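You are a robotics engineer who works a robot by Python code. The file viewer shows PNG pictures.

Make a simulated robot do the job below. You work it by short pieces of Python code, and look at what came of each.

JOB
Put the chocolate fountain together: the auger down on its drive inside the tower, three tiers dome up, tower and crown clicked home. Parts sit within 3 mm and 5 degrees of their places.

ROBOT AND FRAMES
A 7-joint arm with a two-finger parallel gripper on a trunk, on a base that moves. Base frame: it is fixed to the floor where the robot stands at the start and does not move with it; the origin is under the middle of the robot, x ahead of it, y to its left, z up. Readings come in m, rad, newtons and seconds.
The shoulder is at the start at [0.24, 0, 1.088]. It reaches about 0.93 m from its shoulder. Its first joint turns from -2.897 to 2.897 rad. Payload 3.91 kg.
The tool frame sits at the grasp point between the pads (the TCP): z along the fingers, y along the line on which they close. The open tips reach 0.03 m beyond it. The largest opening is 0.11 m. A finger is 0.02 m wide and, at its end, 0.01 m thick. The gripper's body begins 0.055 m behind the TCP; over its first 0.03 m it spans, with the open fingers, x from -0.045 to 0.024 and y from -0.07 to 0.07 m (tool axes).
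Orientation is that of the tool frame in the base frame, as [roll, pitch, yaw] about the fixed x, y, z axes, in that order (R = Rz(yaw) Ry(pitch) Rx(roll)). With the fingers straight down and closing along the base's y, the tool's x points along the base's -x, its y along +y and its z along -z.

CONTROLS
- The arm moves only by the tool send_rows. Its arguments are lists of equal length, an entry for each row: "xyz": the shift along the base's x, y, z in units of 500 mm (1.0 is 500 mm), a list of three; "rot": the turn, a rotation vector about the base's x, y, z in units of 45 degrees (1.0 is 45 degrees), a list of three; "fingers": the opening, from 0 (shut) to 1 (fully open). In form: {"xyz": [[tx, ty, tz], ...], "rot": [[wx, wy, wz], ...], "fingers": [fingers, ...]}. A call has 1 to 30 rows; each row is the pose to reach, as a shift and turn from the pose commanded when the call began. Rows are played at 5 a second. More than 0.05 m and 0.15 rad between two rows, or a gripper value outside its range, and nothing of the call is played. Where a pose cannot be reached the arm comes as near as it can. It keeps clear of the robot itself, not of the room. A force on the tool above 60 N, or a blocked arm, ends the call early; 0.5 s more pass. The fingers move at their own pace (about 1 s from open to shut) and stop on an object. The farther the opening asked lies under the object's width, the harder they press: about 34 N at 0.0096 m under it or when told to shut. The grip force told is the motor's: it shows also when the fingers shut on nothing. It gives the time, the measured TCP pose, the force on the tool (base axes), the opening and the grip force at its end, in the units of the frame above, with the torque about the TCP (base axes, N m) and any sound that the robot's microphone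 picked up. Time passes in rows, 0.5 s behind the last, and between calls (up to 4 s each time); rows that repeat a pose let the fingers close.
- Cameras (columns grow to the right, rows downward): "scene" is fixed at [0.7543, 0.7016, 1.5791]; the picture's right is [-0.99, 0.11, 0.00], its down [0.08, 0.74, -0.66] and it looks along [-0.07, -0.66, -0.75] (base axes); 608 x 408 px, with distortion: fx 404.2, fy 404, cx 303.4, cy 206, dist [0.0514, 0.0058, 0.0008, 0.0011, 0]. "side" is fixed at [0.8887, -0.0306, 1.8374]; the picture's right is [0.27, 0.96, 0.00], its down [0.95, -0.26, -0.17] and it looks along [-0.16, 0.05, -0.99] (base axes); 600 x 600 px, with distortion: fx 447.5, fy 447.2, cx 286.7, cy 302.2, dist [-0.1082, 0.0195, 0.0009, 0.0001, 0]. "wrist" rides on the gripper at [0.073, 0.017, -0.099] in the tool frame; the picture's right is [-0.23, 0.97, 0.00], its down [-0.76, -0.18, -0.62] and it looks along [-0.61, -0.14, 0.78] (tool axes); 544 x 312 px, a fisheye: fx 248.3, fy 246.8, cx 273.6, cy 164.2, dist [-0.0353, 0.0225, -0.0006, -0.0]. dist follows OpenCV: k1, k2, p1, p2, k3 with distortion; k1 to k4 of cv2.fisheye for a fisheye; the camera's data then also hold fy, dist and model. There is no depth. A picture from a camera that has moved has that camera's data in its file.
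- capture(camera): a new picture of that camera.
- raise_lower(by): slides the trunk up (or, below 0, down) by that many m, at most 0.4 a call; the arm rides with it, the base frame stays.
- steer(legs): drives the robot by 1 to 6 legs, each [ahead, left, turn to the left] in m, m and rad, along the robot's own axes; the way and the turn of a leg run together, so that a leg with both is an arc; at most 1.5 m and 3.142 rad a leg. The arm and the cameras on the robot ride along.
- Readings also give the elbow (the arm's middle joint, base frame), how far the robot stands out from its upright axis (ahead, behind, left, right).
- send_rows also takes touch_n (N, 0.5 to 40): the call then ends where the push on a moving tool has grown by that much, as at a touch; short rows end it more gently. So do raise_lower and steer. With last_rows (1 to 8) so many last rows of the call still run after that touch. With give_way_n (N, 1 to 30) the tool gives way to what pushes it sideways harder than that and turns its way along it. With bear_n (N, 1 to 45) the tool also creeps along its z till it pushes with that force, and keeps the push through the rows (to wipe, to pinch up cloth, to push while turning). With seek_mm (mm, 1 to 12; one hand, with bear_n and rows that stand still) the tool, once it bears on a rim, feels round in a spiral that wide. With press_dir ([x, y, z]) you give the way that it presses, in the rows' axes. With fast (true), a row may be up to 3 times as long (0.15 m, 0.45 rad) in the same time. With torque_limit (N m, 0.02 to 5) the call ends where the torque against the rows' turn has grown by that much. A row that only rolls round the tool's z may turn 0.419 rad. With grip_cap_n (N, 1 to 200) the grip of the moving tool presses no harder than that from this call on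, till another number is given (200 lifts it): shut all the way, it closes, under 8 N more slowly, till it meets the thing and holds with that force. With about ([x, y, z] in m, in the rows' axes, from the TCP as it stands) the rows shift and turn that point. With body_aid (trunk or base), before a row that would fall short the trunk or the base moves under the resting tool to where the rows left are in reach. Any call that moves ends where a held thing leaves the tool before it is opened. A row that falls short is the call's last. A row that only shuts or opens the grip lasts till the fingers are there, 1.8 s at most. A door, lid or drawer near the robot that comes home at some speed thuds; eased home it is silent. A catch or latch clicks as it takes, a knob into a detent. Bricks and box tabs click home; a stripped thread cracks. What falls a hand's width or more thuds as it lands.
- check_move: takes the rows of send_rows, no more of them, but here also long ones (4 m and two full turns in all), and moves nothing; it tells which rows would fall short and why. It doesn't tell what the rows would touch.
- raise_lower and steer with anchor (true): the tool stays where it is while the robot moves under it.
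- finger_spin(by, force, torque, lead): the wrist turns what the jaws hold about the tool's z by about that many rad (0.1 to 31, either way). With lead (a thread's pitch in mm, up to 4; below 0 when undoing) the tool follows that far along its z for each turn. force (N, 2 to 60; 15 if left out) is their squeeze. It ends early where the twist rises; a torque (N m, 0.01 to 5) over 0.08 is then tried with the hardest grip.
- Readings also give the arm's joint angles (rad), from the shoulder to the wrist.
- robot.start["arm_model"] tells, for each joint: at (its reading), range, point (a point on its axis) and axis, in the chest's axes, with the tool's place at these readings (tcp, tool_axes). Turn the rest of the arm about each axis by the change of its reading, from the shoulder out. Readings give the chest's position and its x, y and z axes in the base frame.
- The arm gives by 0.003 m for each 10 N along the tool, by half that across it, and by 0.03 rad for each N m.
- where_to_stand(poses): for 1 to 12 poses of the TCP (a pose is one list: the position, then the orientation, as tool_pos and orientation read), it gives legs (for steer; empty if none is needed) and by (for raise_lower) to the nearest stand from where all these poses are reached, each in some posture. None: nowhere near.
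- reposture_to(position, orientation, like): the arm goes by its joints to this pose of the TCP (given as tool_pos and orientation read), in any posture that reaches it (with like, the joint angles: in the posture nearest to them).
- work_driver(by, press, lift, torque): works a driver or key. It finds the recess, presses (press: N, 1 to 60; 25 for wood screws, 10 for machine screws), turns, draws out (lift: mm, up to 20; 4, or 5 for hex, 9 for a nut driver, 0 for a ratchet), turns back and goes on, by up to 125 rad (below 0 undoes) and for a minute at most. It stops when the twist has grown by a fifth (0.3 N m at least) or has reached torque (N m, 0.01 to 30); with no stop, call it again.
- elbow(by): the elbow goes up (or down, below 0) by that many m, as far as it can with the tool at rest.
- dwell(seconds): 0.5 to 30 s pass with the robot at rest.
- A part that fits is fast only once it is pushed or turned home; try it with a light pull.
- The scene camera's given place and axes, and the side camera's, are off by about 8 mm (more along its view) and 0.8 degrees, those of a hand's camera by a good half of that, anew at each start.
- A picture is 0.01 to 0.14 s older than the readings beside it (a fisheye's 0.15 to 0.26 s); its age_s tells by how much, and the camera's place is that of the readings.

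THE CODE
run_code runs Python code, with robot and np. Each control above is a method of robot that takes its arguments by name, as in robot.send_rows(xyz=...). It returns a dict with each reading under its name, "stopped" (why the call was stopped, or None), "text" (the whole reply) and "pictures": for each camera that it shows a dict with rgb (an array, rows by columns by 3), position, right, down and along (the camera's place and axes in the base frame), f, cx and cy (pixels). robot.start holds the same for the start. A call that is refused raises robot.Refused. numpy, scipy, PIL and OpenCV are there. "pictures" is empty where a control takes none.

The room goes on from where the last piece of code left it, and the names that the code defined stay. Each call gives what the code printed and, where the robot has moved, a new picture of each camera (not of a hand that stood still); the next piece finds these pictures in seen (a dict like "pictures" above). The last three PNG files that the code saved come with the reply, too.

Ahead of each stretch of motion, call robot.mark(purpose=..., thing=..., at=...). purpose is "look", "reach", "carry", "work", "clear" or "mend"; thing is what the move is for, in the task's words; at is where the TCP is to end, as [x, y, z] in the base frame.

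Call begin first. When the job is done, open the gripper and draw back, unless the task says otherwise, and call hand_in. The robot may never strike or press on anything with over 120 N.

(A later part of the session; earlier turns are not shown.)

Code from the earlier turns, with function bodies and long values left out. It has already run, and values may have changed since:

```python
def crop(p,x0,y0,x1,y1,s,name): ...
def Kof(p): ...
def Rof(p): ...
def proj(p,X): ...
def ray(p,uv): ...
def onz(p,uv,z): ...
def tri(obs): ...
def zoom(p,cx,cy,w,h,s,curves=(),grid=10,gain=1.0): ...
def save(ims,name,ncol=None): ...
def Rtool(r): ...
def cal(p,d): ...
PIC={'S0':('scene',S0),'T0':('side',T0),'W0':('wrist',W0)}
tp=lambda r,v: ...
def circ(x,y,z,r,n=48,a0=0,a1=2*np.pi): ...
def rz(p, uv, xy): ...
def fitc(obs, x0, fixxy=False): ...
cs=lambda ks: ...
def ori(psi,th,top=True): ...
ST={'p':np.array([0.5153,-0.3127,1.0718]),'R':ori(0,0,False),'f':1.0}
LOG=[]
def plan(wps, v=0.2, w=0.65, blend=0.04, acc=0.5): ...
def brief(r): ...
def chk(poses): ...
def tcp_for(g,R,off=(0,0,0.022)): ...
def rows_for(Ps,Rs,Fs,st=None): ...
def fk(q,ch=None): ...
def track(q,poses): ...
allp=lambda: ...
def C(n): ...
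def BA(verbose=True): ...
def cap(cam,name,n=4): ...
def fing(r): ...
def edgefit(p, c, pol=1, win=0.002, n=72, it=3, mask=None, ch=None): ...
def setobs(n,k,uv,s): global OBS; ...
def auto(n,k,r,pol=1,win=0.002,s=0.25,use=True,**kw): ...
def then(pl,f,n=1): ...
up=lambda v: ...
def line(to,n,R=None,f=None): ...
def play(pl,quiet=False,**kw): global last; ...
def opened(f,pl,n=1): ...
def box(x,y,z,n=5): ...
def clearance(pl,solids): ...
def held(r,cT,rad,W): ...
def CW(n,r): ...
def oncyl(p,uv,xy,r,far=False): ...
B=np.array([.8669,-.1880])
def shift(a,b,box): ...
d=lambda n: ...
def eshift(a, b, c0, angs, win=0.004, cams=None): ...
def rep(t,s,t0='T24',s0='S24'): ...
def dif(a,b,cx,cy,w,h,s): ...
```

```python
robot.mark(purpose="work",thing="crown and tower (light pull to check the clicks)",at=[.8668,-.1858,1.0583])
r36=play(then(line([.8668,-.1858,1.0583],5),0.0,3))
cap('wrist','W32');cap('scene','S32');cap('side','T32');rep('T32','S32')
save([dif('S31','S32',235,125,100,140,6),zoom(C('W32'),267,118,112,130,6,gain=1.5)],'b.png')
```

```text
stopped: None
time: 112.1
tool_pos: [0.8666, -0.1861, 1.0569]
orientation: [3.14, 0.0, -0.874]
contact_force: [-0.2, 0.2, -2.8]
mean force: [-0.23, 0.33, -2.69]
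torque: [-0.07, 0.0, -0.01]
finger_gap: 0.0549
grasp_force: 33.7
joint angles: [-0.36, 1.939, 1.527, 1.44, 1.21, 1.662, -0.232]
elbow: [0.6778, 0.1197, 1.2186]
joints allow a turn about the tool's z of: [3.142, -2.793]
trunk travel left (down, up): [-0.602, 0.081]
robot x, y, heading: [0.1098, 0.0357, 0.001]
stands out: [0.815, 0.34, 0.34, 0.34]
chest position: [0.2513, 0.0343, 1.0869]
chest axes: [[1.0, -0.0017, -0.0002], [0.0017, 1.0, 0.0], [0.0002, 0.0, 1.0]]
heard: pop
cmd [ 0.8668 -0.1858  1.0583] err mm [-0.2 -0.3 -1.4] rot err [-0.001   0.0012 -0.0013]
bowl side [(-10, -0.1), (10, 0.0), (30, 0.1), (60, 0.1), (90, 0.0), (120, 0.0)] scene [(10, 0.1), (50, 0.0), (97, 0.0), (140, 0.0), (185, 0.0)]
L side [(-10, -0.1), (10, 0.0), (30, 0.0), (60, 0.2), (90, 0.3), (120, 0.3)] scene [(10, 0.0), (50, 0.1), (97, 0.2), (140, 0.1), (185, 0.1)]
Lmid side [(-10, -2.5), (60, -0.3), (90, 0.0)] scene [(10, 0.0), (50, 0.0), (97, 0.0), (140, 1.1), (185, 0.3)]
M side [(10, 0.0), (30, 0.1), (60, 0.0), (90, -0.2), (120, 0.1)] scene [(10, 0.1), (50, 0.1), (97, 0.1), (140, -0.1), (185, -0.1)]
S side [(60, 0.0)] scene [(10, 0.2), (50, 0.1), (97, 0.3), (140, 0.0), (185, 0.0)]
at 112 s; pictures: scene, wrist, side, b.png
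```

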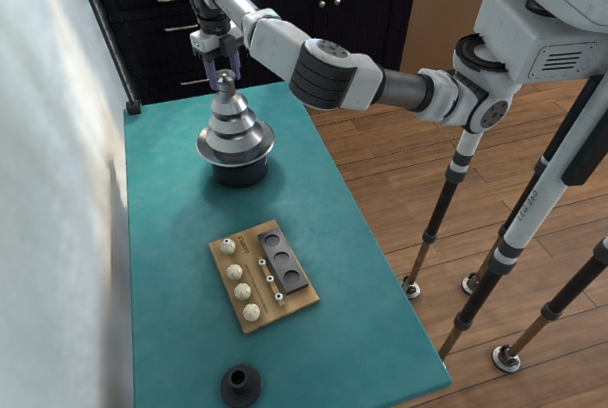

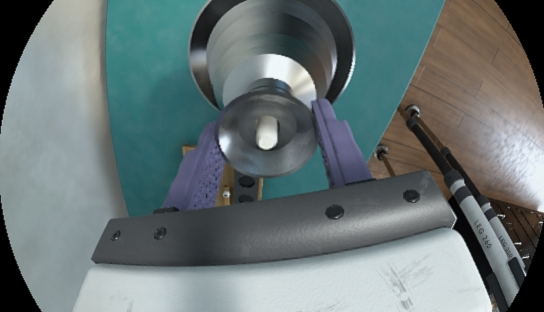

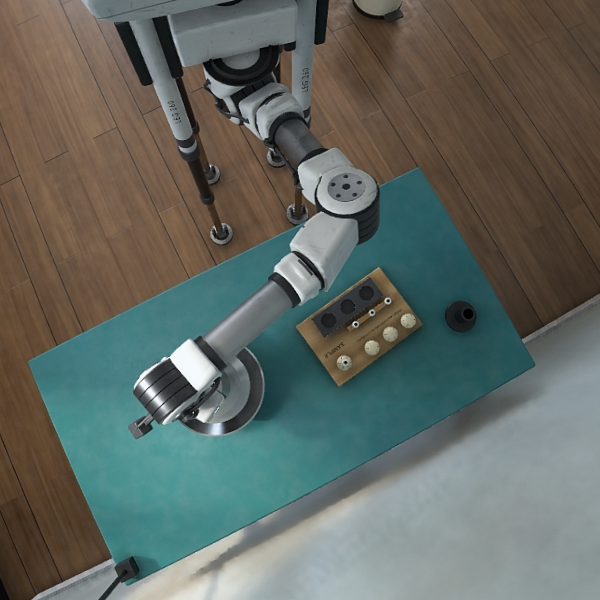

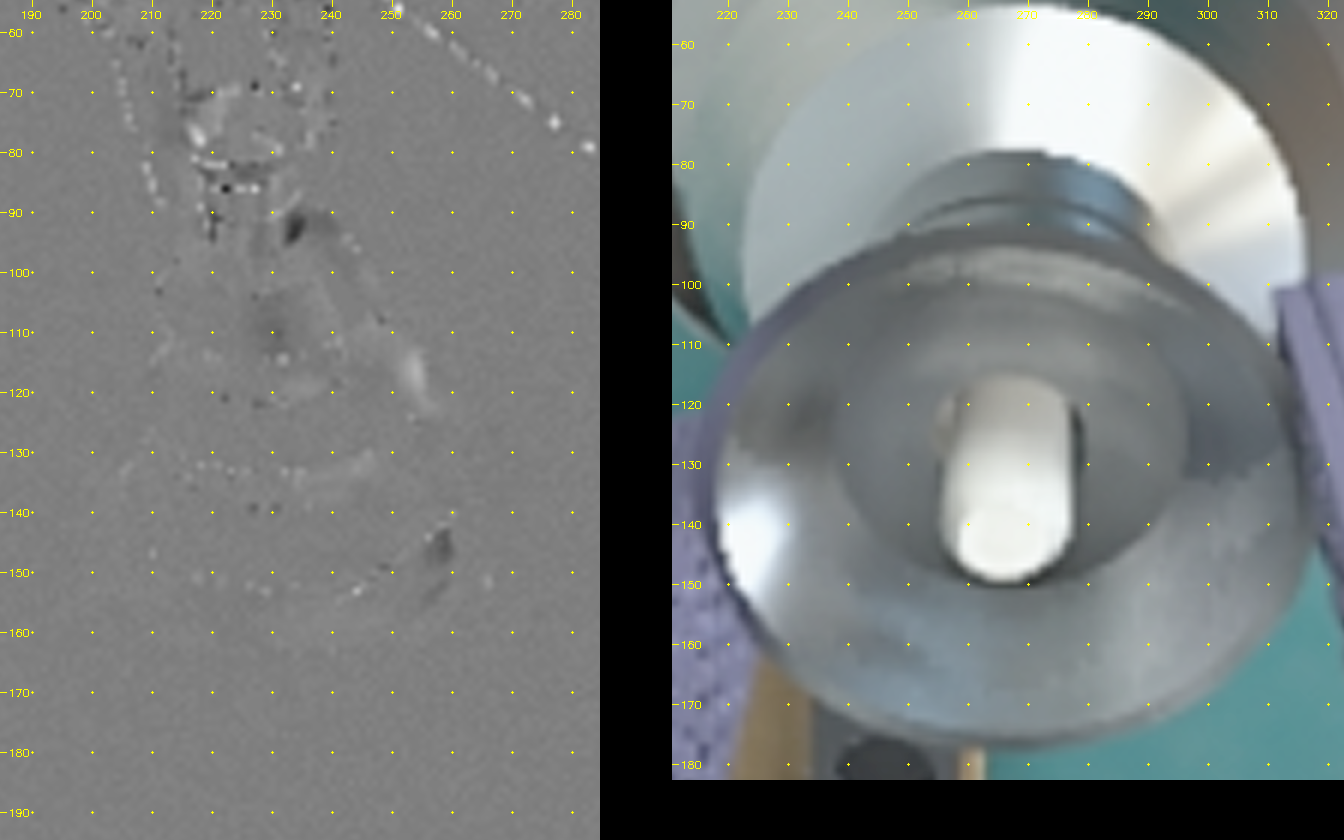

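```python
robot.mark(purpose="mend",thing="tower and crown (freed by the test pull: lift clear and press home again)",at=[.8668,-.1858,1.057])
r37=play(then(line([.8668,-.1859,1.0645],6),0.0,2),touch_n=10)
cap('wrist','W33');cap('scene','S33');cap('side','T33')
for nm,bx in dict(bowlfront=(205,158,260,172),L=(212,146,250,156),M=(212,128,250,136),Sm=(212,108,246,117)).items():
    try: print(nm,shift('S31','S33',bx))
    except Exception as e: print(nm,'fail')
save([zoom(C(n),230,116,70,112,8,gain=1.2) for n in('S31','S33')],'b.png')
```

```text
stopped: None
time: 113.9
tool_pos: [0.8659, -0.1864, 1.0634]
orientation: [-3.141, 0.003, -0.875]
contact_force: [0.7, -0.5, -0.7]
mean force: [0.33, -0.04, -0.39]
torque: [0.04, 0.01, -0.01]
finger_gap: 0.0549
grasp_force: 33.8
joint angles: [-0.354, 1.948, 1.522, 1.428, 1.203, 1.672, -0.227]
elbow: [0.6754, 0.1161, 1.2203]
joints allow a turn about the tool's z of: [3.142, -2.793]
trunk travel left (down, up): [-0.602, 0.081]
robot x, y, heading: [0.1098, 0.0357, 0.001]
stands out: [0.815, 0.34, 0.34, 0.34]
chest position: [0.2512, 0.0343, 1.087]
chest axes: [[1.0, -0.0017, 0.0], [0.0017, 1.0, 0.0], [0.0, 0.0, 1.0]]
heard: pop, snap
cmd [ 0.8668 -0.1859  1.0645] err mm [-0.9 -0.5 -1.1] rot err [ 0.0027  0.0015 -0.0023]
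bowlfront (0.999, array([ 0.01, -0.  ]))
L (0.998, array([-0.08,  0.08]))
M (0.998, array([-0.1 ,  0.05]))
Sm (0.997, array([-0.09,  0.05]))
at 114 s; pictures: scene, wrist, side, b.png
```

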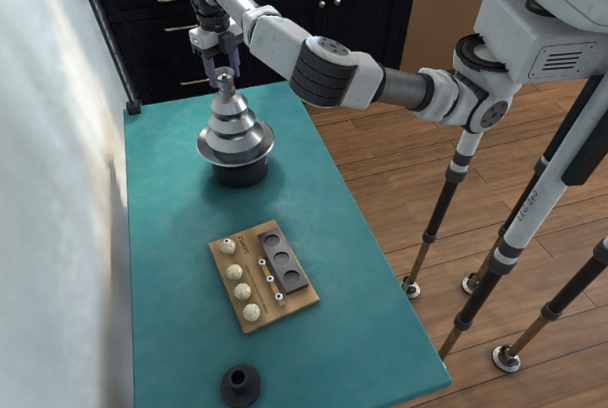

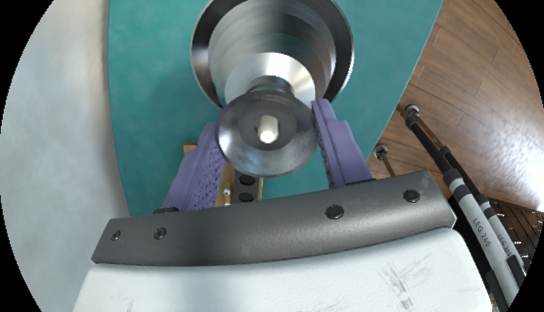

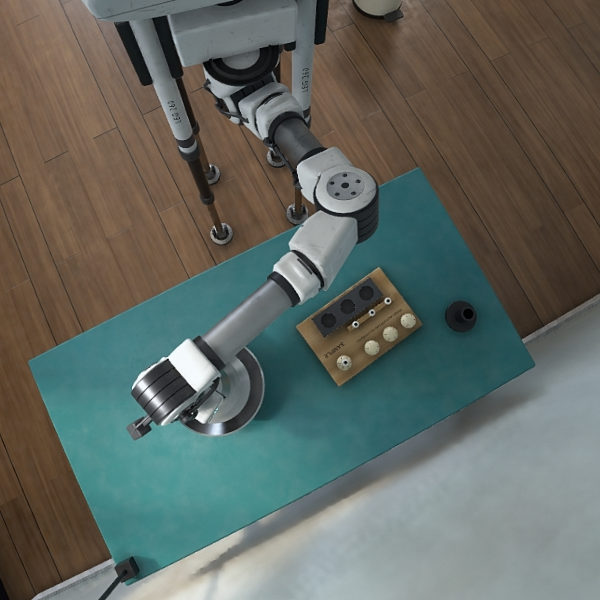

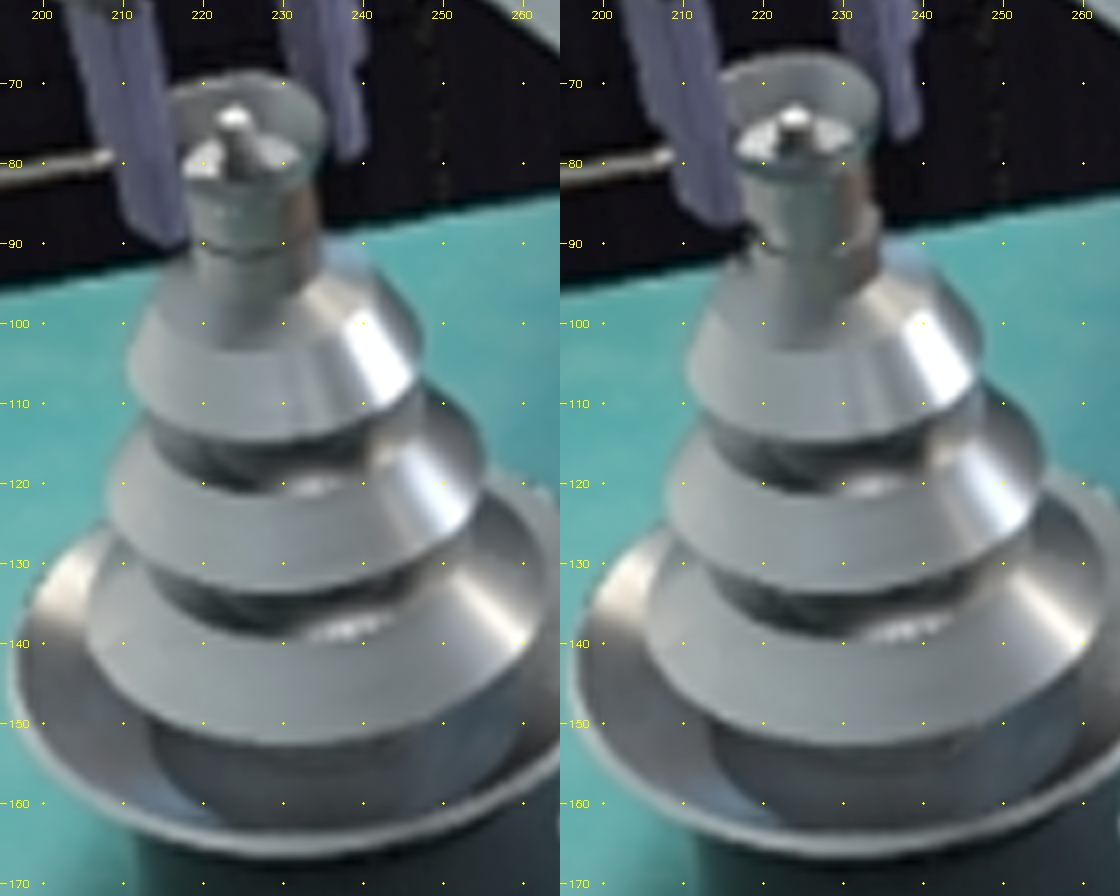

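```python
r38=play(then(line([.8670,-.1857,1.0547],7),0.0,4))
cap('wrist','W34');cap('scene','S34');cap('side','T34');rep('T34','S34')
save([dif('S31','S34',235,125,100,140,6),zoom(C('W34'),267,118,112,130,6,gain=1.5)],'b.png')
```

```text
stopped: None
time: 116.2
tool_pos: [0.8661, -0.1852, 1.0572]
orientation: [-3.141, 0.002, -0.875]
contact_force: [0.6, 0.7, 5.8]
mean force: [0.66, 0.62, 6.04]
torque: [0.02, 0.01, -0.04]
finger_gap: 0.0549
grasp_force: 33.3
joint angles: [-0.358, 1.939, 1.527, 1.44, 1.21, 1.66, -0.232]
elbow: [0.6742, 0.1195, 1.2216]
joints allow a turn about the tool's z of: [3.142, -2.793]
trunk travel left (down, up): [-0.602, 0.081]
robot x, y, heading: [0.1098, 0.0357, 0.001]
stands out: [0.814, 0.34, 0.34, 0.34]
chest position: [0.2509, 0.0344, 1.0871]
chest axes: [[1.0, -0.0017, 0.0004], [0.0017, 1.0, -0.0002], [-0.0004, 0.0002, 1.0]]
heard: snap
cmd [ 0.867  -0.1857  1.0547] err mm [-0.9  0.5  2.5] rot err [ 0.0019  0.0008 -0.0023]
bowl side [(-10, -0.1), (10, 0.0), (30, 0.0), (60, 0.1), (90, 0.0), (120, 0.0)] scene [(10, 0.1), (50, 0.0), (97, 0.0), (140, 0.0), (185, 0.0)]
L side [(-10, 0.2), (10, 0.2), (30, 0.4), (60, 0.5), (90, 0.5), (120, 0.3)] scene [(10, 0.5), (50, 0.4), (97, 0.4), (140, 0.1), (185, -0.1)]
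Lmid side [(60, 0.1), (90, 0.0)] scene [(10, 0.3), (50, 0.5), (97, 0.1), (140, 0.3), (185, 0.1)]
M side [(10, 0.4), (30, 0.4), (60, 0.4), (90, -0.1), (120, 0.1)] scene [(10, 0.3), (50, 0.3), (97, 0.2), (140, -0.1), (185, -0.2)]
S side [(60, 0.1)] scene [(10, 0.3), (50, 0.4), (97, 0.4), (140, 0.0), (185, -0.1)]
at 116 s; pictures: scene, wrist, side, b.png
```

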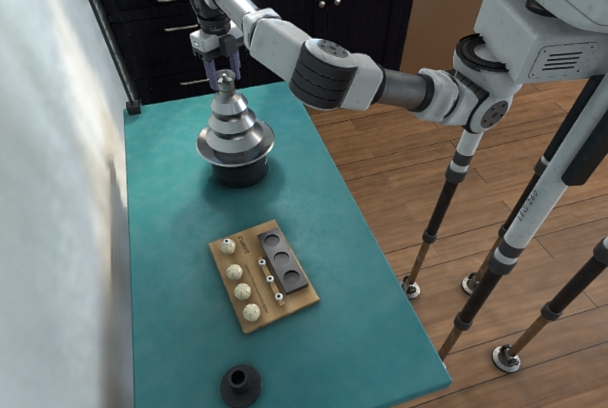

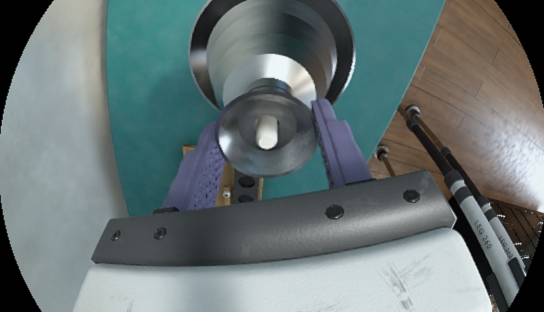

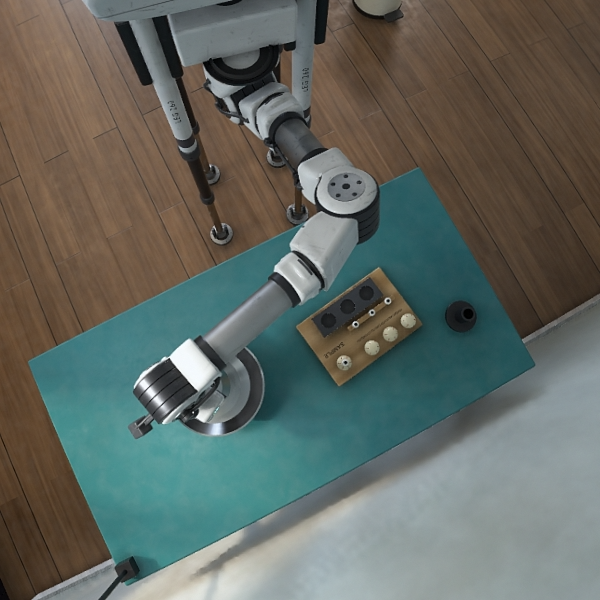

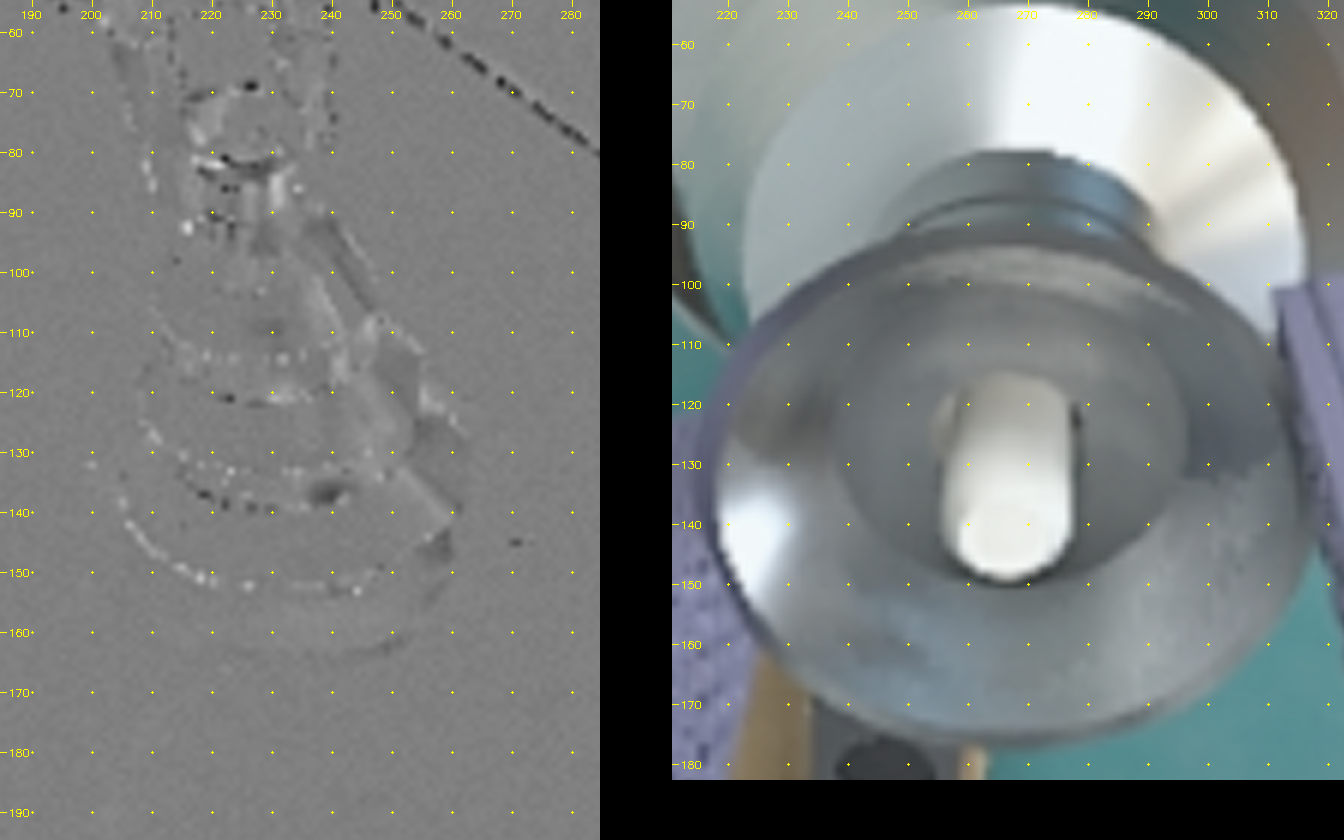

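```python
end=np.array([.72,-.17,1.14])
robot.mark(purpose="clear",thing="crown",at=end.tolist())
ST['f']=.8
r39=play(opened(.8,plan([(np.r_[ST['p'][:2],1.125],None,.9),(end,None,1.0)],v=.15,blend=.025,acc=.6)))
S=cap('scene','S35');T=cap('side','T35');rep('T35','S35')
B2=np.array([.8671,-.1868])
cv=[circ(*B2,1.0432,.029),circ(*B2,1.0495,.0042),circ(*B2,.967,.046),circ(*B2,.919,.0618),circ(*B2,.869,.0776)]
save([zoom(S,233,127,90,130,7),zoom(S,233,127,90,130,7,cv)],'a.png')
save([zoom(T,212,386,110,110,7),zoom(T,212,386,110,110,7,cv)],'b.png')
print('board',shift('S0','S35',(210,225,320,328)),'stand',shift('S8','S35',(215,360,265,406)),'knob',shift('S27','S35',(220,71,229,79)))
```

```text
stopped: None
time: 120.0
tool_pos: [0.719, -0.17, 1.1388]
orientation: [-3.138, 0.001, -0.875]
contact_force: [0.0, 0.4, 0.0]
torque: [0.01, -0.04, -0.04]
finger_gap: 0.1098
grasp_force: 0.0
joint angles: [-0.543, 2.012, 1.199, 1.836, 1.038, 1.778, -0.562]
elbow: [0.6388, 0.1694, 1.254]
joints allow a turn about the tool's z of: [3.665, -2.443]
trunk travel left (down, up): [-0.602, 0.081]
robot x, y, heading: [0.1098, 0.0357, 0.001]
stands out: [0.669, 0.34, 0.34, 0.34]
chest position: [0.2512, 0.0343, 1.0873]
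chest axes: [[1.0, -0.0017, 0.0001], [0.0017, 1.0, 0.0], [-0.0001, 0.0, 1.0]]
cmd [ 0.72 -0.17  1.14] err mm [-1.  -0.  -1.2] rot err [ 0.0031 -0.0021 -0.0023]
bowl side [(-10, -0.1), (10, 0.0), (30, 0.1), (60, 0.0), (90, 0.0), (120, 0.0)] scene [(10, 0.1), (50, 0.0), (97, 0.0), (140, 0.0), (185, 0.0)]
L side [(-10, 0.2), (10, 0.2), (30, 0.4), (60, 0.5), (90, 0.5), (120, 0.3)] scene [(10, 0.5), (50, 0.4), (97, 0.4), (140, 0.1), (185, 0.0)]
Lmid side [(-10, -0.3), (10, 0.3), (60, 0.2), (90, 0.2), (120, 0.0)] scene [(10, 0.2), (50, 0.5), (97, 0.1), (140, 0.3), (185, 0.1)]
M side [(-10, 0.4), (10, 0.3), (30, 0.4), (60, 0.4), (90, -0.1), (120, 0.1)] scene [(10, 0.3), (50, 0.3), (97, 0.2), (140, -0.1), (185, -0.2)]
S side [(-10, 0.3), (30, 0.5), (60, 0.4), (120, 0.3)] scene [(10, 0.4), (50, 0.4), (97, 0.3), (140, 0.0), (185, 0.0)]
board (0.996, array([0.03, 0.01])) stand (0.989, array([-0.23,  0.15])) knob (0.959, array([-0.03, -0.07]))
at 120 s; pictures: scene, wrist, side, a.png, b.png
```

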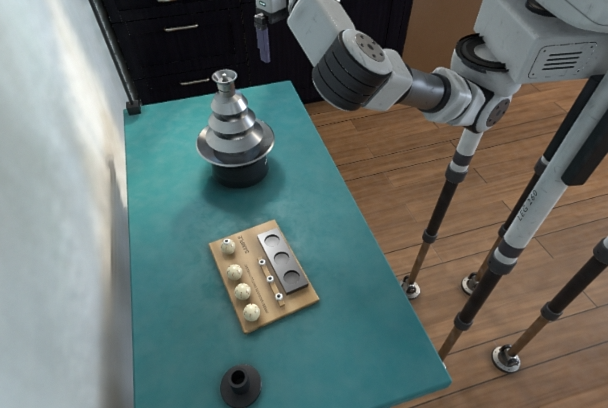

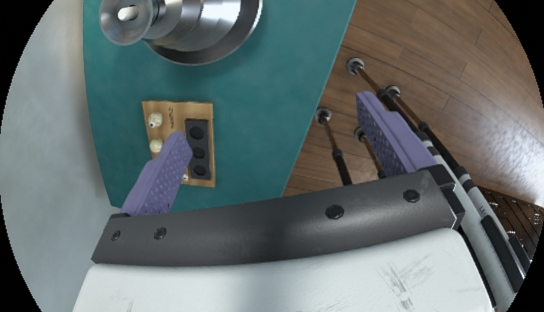

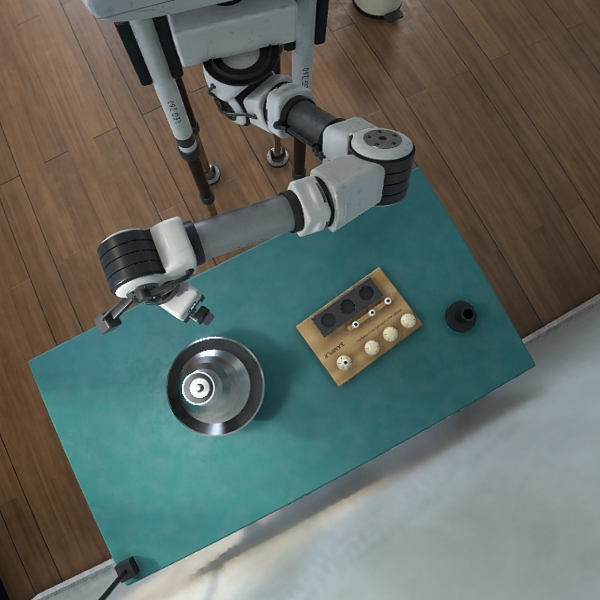

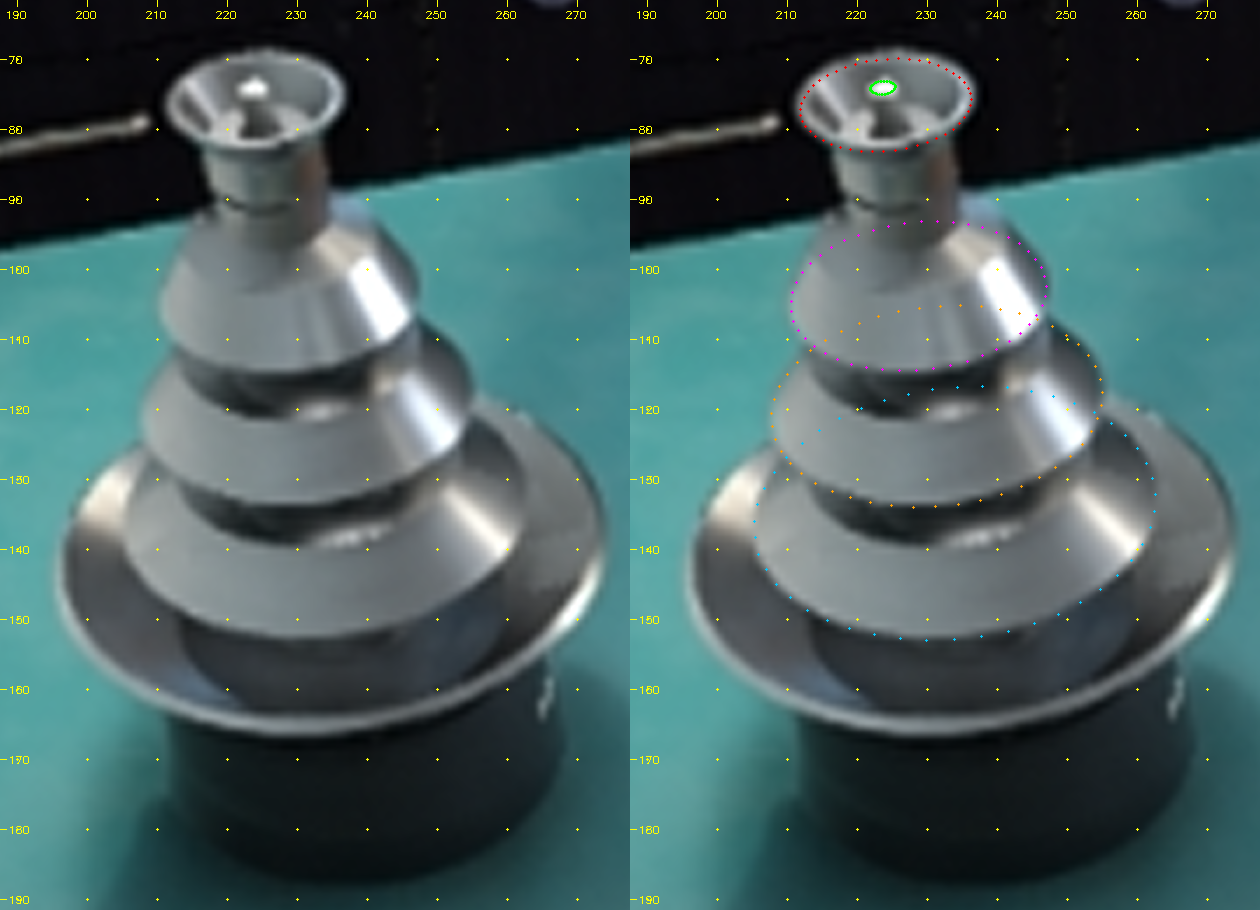

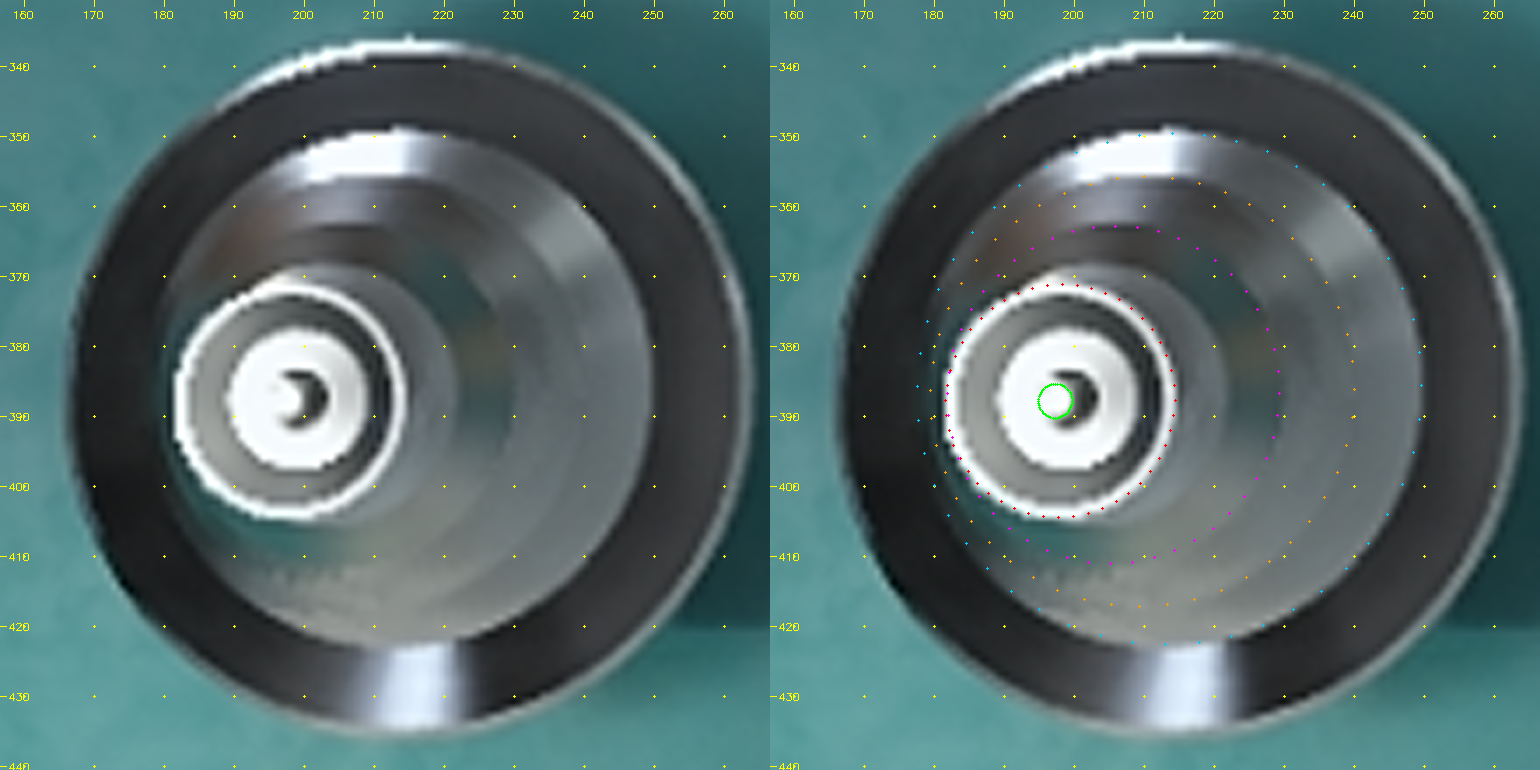

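Request:
hand_in()

```text
Handed in.
```

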